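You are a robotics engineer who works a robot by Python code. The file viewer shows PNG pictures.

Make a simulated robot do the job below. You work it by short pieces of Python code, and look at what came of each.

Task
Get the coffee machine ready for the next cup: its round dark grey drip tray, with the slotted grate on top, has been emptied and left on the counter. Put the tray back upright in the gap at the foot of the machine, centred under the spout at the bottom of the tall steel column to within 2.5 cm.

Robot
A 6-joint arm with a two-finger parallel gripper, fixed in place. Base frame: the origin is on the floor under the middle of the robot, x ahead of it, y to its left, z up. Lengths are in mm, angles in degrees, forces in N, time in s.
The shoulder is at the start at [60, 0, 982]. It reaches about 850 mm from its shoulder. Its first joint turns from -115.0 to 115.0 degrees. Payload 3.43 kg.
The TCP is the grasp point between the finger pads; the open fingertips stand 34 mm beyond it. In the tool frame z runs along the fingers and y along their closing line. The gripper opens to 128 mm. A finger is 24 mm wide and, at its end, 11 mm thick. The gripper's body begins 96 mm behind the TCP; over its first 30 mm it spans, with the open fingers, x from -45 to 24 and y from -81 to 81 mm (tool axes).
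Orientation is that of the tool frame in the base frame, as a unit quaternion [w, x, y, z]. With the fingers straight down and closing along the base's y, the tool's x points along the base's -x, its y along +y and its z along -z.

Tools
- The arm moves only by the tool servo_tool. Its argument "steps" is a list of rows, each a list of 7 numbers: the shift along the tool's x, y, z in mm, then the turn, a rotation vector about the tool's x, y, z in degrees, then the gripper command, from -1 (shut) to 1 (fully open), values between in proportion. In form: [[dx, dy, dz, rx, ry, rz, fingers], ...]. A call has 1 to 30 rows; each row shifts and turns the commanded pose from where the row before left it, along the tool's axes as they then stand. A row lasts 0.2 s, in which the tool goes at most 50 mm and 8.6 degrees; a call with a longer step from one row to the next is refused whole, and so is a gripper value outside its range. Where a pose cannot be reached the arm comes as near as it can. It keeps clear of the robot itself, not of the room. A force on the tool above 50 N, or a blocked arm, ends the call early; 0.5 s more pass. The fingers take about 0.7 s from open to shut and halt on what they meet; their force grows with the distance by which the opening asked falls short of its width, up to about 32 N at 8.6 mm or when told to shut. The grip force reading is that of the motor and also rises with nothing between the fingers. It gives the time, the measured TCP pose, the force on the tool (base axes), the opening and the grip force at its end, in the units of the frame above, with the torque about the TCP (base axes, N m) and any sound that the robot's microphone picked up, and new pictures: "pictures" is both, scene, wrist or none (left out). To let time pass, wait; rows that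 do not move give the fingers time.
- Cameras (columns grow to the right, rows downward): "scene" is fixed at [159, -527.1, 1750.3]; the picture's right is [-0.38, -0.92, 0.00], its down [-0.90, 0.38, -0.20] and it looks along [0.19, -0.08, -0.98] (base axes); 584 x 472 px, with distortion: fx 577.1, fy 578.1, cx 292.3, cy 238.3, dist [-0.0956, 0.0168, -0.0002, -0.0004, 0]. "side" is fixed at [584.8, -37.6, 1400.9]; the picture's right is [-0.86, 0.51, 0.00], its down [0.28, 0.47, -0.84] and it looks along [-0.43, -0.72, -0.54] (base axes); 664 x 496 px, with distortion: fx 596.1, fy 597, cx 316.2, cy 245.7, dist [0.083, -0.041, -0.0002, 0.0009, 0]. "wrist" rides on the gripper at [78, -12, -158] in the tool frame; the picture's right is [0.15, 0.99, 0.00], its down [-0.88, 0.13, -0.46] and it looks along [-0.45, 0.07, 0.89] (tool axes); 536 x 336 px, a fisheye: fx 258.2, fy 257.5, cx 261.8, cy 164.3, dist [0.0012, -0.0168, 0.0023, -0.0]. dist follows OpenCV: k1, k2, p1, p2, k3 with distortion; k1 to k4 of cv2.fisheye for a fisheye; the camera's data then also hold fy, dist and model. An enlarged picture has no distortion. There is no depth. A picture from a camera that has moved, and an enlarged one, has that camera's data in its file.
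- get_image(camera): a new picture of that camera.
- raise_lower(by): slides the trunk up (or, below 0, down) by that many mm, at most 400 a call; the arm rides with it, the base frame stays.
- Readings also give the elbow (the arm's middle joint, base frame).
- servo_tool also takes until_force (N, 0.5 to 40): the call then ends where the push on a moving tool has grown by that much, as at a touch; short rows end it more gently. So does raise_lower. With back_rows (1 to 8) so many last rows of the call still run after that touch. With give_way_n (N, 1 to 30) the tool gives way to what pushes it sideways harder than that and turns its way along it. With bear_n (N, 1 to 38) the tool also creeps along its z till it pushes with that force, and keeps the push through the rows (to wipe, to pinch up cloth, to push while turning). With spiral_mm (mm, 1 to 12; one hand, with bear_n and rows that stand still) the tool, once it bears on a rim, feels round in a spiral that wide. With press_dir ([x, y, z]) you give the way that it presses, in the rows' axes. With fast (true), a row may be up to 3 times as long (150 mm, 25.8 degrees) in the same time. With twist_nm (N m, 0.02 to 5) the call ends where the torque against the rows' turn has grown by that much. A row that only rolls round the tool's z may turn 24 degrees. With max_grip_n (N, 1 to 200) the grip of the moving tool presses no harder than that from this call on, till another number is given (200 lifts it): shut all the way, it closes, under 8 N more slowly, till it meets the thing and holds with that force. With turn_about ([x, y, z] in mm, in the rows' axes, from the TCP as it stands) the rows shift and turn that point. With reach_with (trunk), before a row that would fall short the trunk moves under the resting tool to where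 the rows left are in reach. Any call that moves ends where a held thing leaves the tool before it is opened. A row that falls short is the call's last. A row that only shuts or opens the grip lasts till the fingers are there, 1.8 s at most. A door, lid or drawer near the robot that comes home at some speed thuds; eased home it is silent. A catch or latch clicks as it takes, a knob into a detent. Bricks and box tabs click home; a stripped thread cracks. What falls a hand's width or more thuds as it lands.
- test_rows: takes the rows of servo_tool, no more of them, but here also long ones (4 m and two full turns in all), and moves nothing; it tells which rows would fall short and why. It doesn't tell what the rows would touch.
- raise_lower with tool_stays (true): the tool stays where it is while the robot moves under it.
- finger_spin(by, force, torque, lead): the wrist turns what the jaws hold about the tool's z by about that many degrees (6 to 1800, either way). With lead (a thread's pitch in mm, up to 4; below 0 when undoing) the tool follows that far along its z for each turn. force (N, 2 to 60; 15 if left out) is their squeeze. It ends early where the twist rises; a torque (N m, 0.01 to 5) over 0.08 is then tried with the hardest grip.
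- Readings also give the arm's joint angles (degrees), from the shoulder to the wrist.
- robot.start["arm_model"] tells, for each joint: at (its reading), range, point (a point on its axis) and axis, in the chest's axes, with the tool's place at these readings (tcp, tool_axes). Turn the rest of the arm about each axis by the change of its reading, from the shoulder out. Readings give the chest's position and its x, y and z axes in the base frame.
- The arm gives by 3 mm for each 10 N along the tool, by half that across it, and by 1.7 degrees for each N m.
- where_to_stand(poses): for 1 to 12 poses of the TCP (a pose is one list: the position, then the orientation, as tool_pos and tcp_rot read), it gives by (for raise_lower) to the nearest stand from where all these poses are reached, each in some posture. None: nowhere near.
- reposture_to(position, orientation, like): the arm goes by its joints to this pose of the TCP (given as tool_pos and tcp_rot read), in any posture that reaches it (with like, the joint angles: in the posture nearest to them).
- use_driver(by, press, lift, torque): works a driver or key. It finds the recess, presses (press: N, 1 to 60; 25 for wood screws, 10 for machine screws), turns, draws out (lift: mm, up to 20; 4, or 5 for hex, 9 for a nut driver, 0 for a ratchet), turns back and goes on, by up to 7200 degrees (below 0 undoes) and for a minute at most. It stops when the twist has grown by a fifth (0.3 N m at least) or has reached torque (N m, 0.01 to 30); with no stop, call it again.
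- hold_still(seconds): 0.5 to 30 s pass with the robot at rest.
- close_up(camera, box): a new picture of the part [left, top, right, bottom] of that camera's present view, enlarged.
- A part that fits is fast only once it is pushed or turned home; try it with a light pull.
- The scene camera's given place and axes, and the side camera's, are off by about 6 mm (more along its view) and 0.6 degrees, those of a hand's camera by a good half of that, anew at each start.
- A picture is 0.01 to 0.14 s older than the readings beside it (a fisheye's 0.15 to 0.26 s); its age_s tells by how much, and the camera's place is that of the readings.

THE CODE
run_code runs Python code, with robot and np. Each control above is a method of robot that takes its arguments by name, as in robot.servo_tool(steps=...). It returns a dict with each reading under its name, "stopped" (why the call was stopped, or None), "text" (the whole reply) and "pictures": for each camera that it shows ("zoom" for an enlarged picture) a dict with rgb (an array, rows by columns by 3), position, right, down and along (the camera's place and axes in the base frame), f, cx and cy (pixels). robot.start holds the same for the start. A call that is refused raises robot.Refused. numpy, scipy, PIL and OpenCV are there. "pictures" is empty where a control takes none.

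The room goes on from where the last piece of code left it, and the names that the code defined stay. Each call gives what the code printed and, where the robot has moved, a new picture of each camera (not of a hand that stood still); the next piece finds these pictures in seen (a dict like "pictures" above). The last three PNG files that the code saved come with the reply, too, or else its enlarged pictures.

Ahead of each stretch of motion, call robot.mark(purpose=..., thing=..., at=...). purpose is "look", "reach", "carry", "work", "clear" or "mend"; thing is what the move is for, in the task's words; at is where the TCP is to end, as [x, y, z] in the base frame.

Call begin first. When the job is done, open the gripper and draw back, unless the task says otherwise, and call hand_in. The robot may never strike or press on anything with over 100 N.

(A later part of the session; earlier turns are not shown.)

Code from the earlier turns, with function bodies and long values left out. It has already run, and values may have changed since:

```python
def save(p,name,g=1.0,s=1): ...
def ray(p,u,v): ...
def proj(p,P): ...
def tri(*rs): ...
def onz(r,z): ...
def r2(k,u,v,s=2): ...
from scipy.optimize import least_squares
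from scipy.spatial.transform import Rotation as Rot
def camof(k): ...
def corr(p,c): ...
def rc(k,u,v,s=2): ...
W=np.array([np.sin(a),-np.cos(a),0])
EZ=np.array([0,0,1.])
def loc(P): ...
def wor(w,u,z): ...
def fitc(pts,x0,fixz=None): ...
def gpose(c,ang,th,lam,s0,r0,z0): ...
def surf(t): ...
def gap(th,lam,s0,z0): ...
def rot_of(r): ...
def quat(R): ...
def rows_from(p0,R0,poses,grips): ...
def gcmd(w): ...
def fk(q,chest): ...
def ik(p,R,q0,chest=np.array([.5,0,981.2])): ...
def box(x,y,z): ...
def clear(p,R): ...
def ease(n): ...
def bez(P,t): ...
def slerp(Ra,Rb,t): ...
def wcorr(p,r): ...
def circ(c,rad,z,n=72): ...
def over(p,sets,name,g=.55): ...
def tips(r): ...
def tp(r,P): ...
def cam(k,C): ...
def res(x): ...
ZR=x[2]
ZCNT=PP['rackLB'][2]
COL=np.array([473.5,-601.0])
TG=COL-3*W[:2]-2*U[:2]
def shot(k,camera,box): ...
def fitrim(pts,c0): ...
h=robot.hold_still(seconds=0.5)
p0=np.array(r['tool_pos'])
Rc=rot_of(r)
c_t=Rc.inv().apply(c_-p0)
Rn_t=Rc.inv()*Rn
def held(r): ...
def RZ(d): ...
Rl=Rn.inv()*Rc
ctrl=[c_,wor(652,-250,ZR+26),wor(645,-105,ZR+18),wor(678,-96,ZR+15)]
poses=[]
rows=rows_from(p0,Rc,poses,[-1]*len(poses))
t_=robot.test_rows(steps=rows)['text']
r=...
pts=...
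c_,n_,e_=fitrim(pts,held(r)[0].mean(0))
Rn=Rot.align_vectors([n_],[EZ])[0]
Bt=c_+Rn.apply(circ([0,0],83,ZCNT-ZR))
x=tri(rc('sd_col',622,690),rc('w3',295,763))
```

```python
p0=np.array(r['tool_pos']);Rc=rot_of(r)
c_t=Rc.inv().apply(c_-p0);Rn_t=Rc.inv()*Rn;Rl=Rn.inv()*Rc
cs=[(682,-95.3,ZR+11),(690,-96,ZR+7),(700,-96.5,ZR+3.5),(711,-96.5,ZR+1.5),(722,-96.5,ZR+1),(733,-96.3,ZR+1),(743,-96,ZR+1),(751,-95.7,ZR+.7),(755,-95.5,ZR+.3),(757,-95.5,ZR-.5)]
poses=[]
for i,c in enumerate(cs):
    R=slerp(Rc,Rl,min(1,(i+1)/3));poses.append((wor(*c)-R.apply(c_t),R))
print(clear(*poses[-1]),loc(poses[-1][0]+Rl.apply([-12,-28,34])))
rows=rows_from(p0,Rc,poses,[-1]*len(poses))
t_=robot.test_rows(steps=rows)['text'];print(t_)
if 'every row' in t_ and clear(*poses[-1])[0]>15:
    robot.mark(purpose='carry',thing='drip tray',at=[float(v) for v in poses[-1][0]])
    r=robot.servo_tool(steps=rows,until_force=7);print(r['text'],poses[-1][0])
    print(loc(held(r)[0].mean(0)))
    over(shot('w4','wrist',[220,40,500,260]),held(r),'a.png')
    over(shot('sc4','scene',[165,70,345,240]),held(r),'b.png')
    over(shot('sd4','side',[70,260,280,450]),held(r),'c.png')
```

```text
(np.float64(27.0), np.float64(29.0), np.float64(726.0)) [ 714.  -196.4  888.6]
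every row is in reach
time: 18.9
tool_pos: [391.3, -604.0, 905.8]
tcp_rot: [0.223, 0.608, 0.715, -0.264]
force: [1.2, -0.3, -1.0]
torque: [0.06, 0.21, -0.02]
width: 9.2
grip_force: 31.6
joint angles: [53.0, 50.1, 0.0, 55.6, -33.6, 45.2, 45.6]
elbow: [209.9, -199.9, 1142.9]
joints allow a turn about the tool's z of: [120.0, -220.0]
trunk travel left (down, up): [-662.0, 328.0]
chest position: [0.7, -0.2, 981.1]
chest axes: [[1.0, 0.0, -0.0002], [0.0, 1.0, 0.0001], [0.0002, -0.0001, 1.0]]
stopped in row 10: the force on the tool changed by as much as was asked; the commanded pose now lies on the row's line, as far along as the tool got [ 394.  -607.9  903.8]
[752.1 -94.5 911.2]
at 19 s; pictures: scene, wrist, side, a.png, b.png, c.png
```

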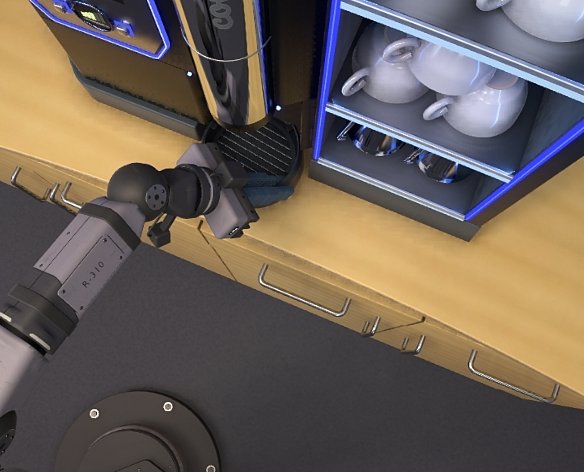

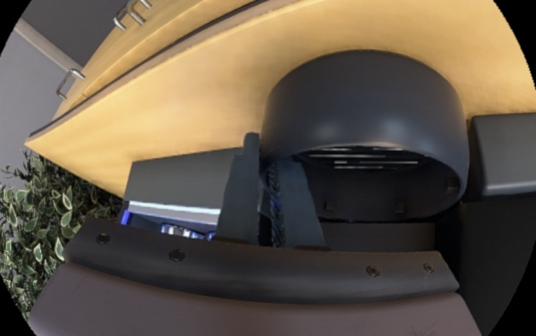

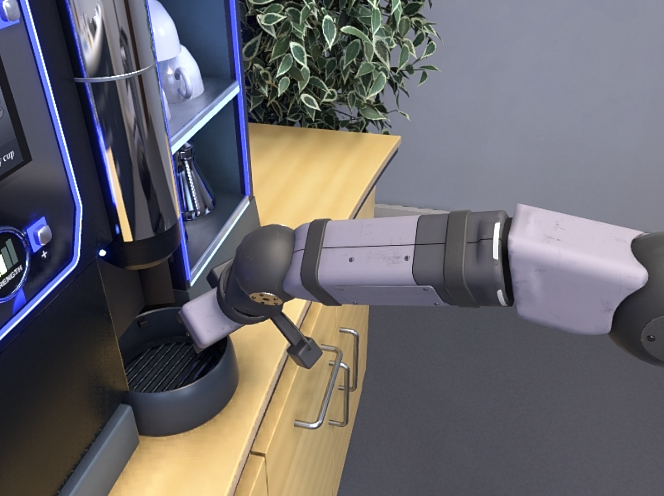

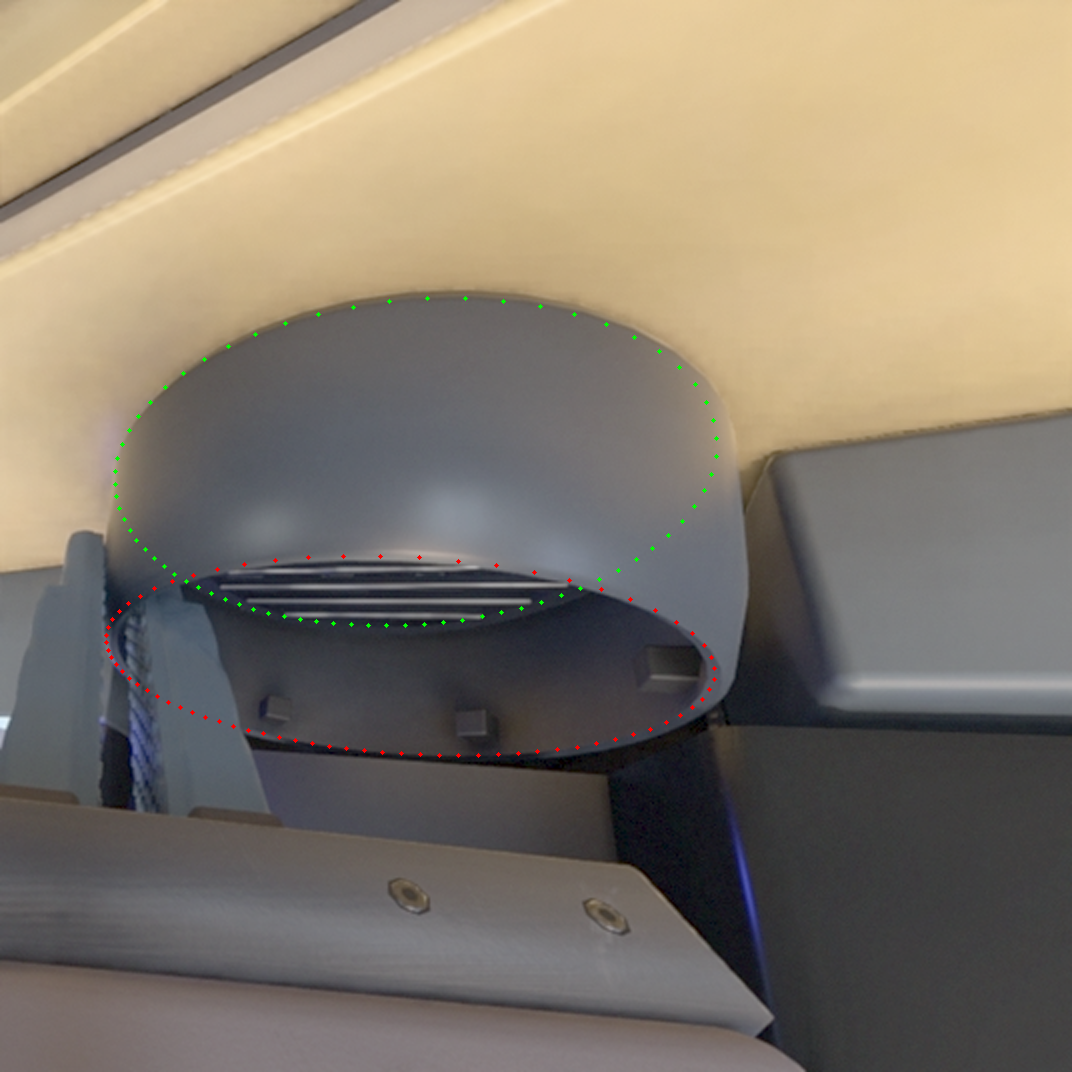

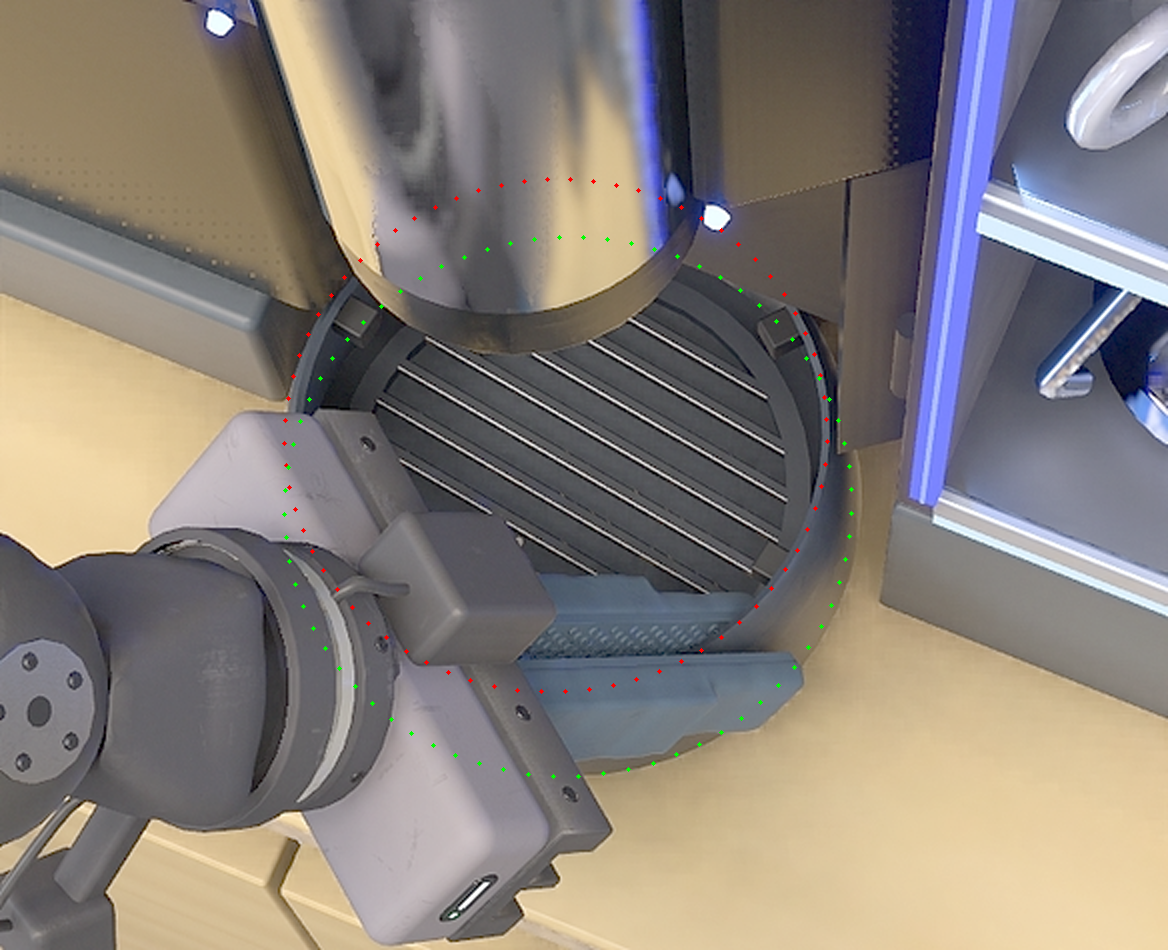

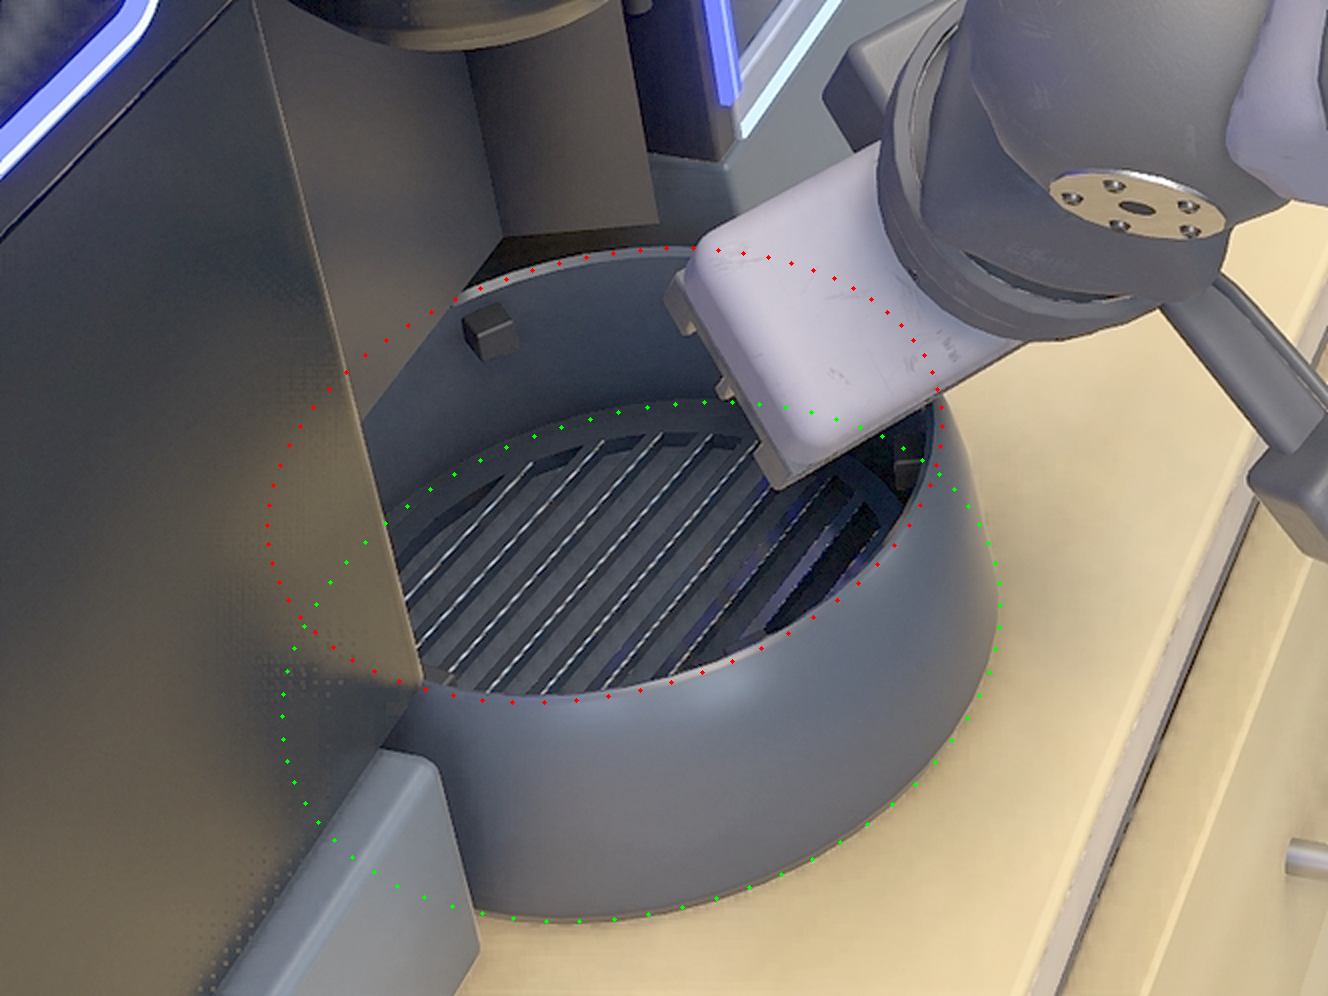

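```python
p0=np.array(r['tool_pos']);Rc=rot_of(r);zt=Rc.apply([0,0,1])
pe=p0-zt*115-W*110
poses=[(p0,Rc)]*2+[(bez([p0,p0-zt*60,p0-zt*115,pe],t),Rc) for t in ease(13)]
print([clear(*p)[0] for p in poses],loc(pe))
rows=rows_from(p0,Rc,poses,[gcmd(30)]*len(poses))
rows[0][:6]=[0]*6;rows[1][:6]=[0]*6
t_=robot.test_rows(steps=rows)['text'];print(t_)
if 'every row' in t_ and min(clear(*p)[0] for p in poses)>15:
    robot.mark(purpose='clear',thing='drip tray',at=[float(v) for v in pe])
    r=robot.servo_tool(steps=rows);print(r['text'])
    S=[circ(COL,75,ZR)]
    over(shot('w5','wrist',[220,80,460,260]),S,'a.png')
    over(shot('sc5','scene',[165,70,345,240]),S,'b.png')
    over(shot('sd5','side',[70,260,280,450]),S,'c.png')
```

```text
[np.float64(29.0), np.float64(29.0), np.float64(29.0), np.float64(29.0), np.float64(30.0), np.float64(30.0), np.float64(37.0), np.float64(50.0), np.float64(68.0), np.float64(88.0), np.float64(110.0), np.float64(131.0), np.float64(149.0), np.float64(162.0), np.float64(166.0)] [540.9 -99.8 993.3]
every row is in reach
time: 22.6
tool_pos: [313.7, -451.9, 991.4]
tcp_rot: [0.223, 0.608, 0.715, -0.264]
force: [-0.3, 1.5, 1.2]
torque: [0.01, 0.0, 0.01]
width: 30.2
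grip_force: 0.1
joint angles: [48.7, 11.0, 0.0, 101.6, -40.0, 42.1, 56.3]
elbow: [119.0, -66.7, 1266.6]
joints allow a turn about the tool's z of: [110.0, -230.0]
trunk travel left (down, up): [-662.0, 328.0]
chest position: [0.5, -0.1, 981.2]
chest axes: [[1.0, 0.0, 0.0], [0.0, 1.0, 0.0001], [0.0, -0.0001, 1.0]]
at 23 s; pictures: scene, wrist, side, a.png, b.png, c.png
```

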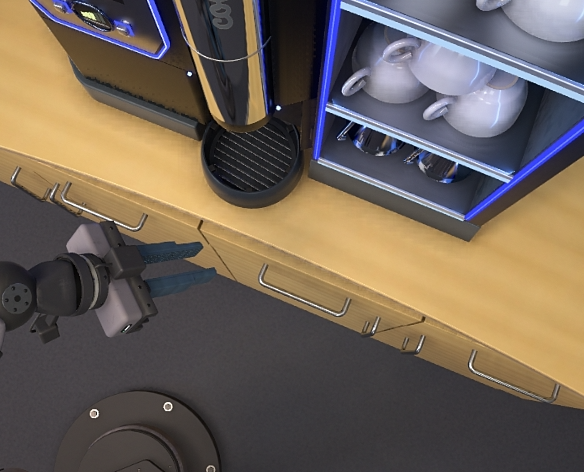

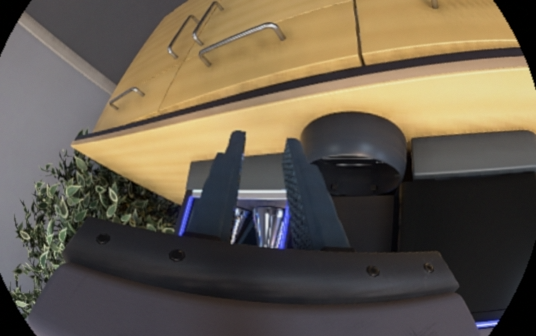

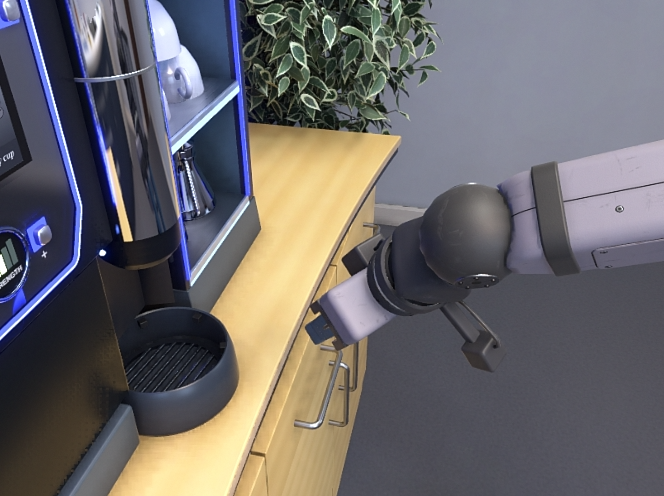

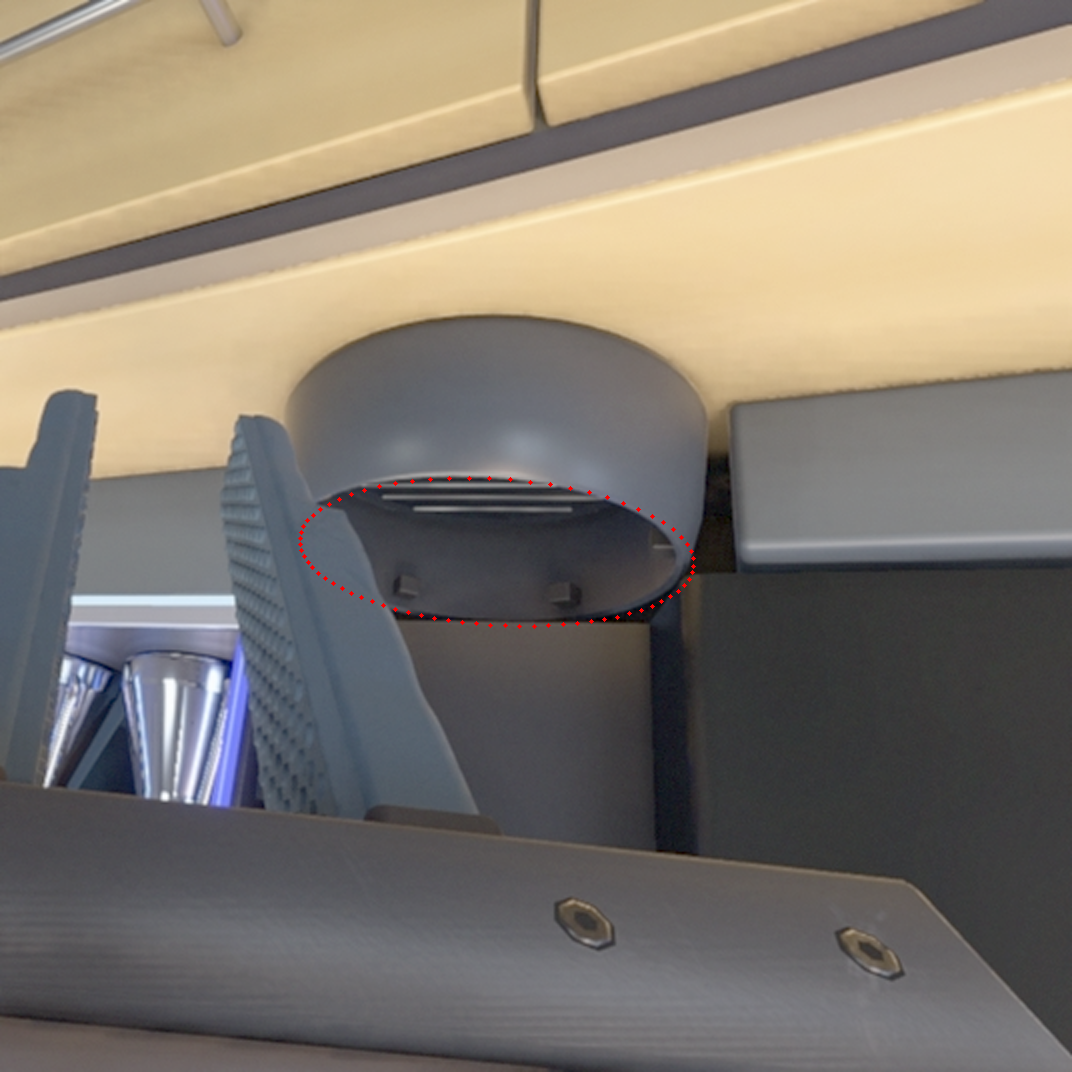

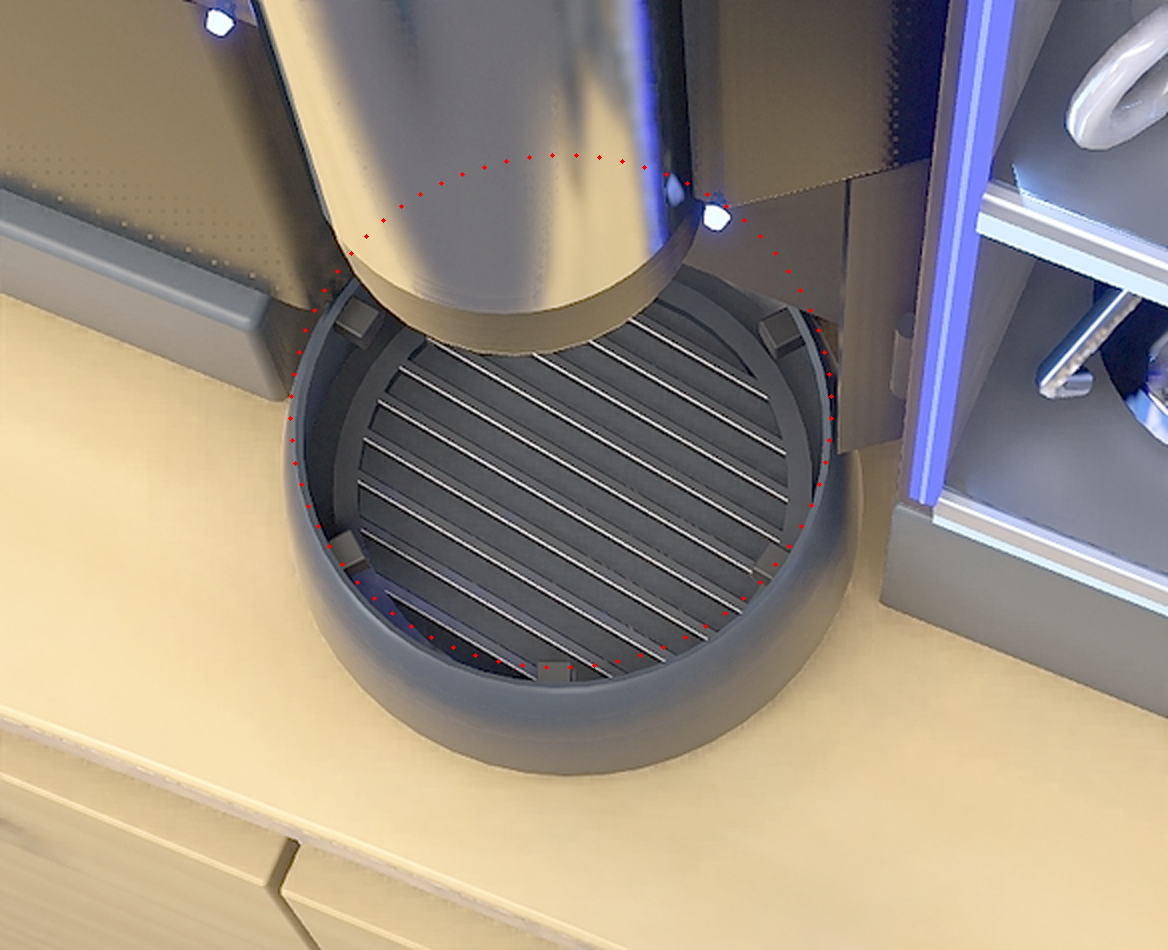

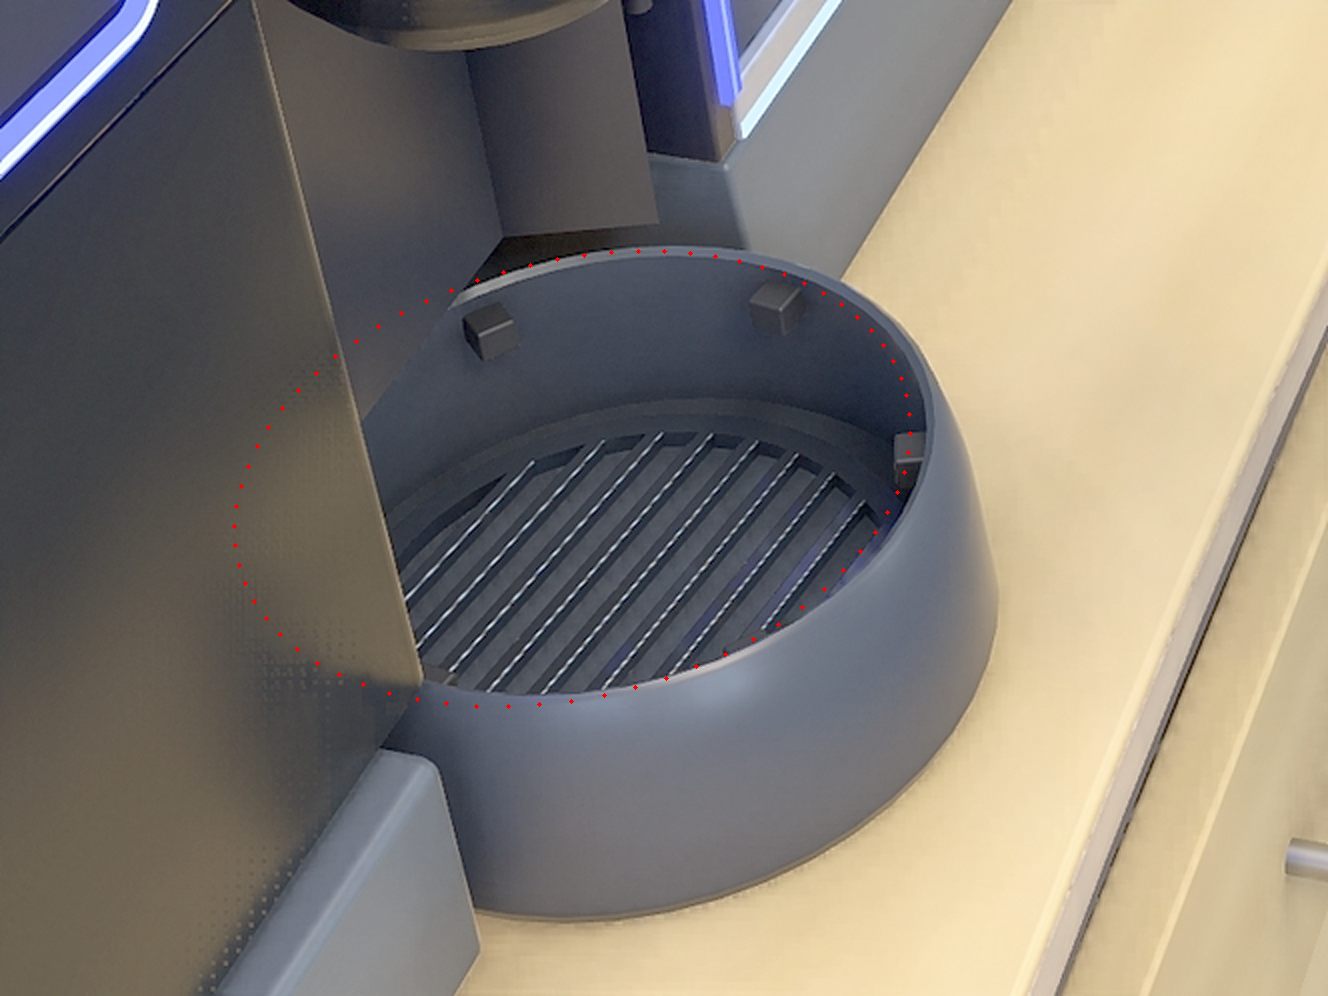

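```python
pts=[('sc5',*p,72.4) for p in [(303,430),(822,430),(570,682),(385,618),(750,607),(338,315)]]+[('sd5',*p,72.4) for p in [(670,257),(926,420),(540,694),(500,289),(850,307),(800,617)]]
c_,n_,e_=fitrim(pts,[*COL,ZR]);print(c_,'offset',np.linalg.norm(c_[:2]-COL),'tilt',np.degrees(np.arccos(n_[2])),'rim z at start',ZR,e_)
```

```text
[ 467.5 -599.3  908.7] offset 6.264083896137333 tilt 0.578339811182342 rim z at start 910.0718627277002 0.6549392133082794
at 23 s; pictures: none, as the robot has not moved
```

Request:
hand_in()

```text
Handed in.
```

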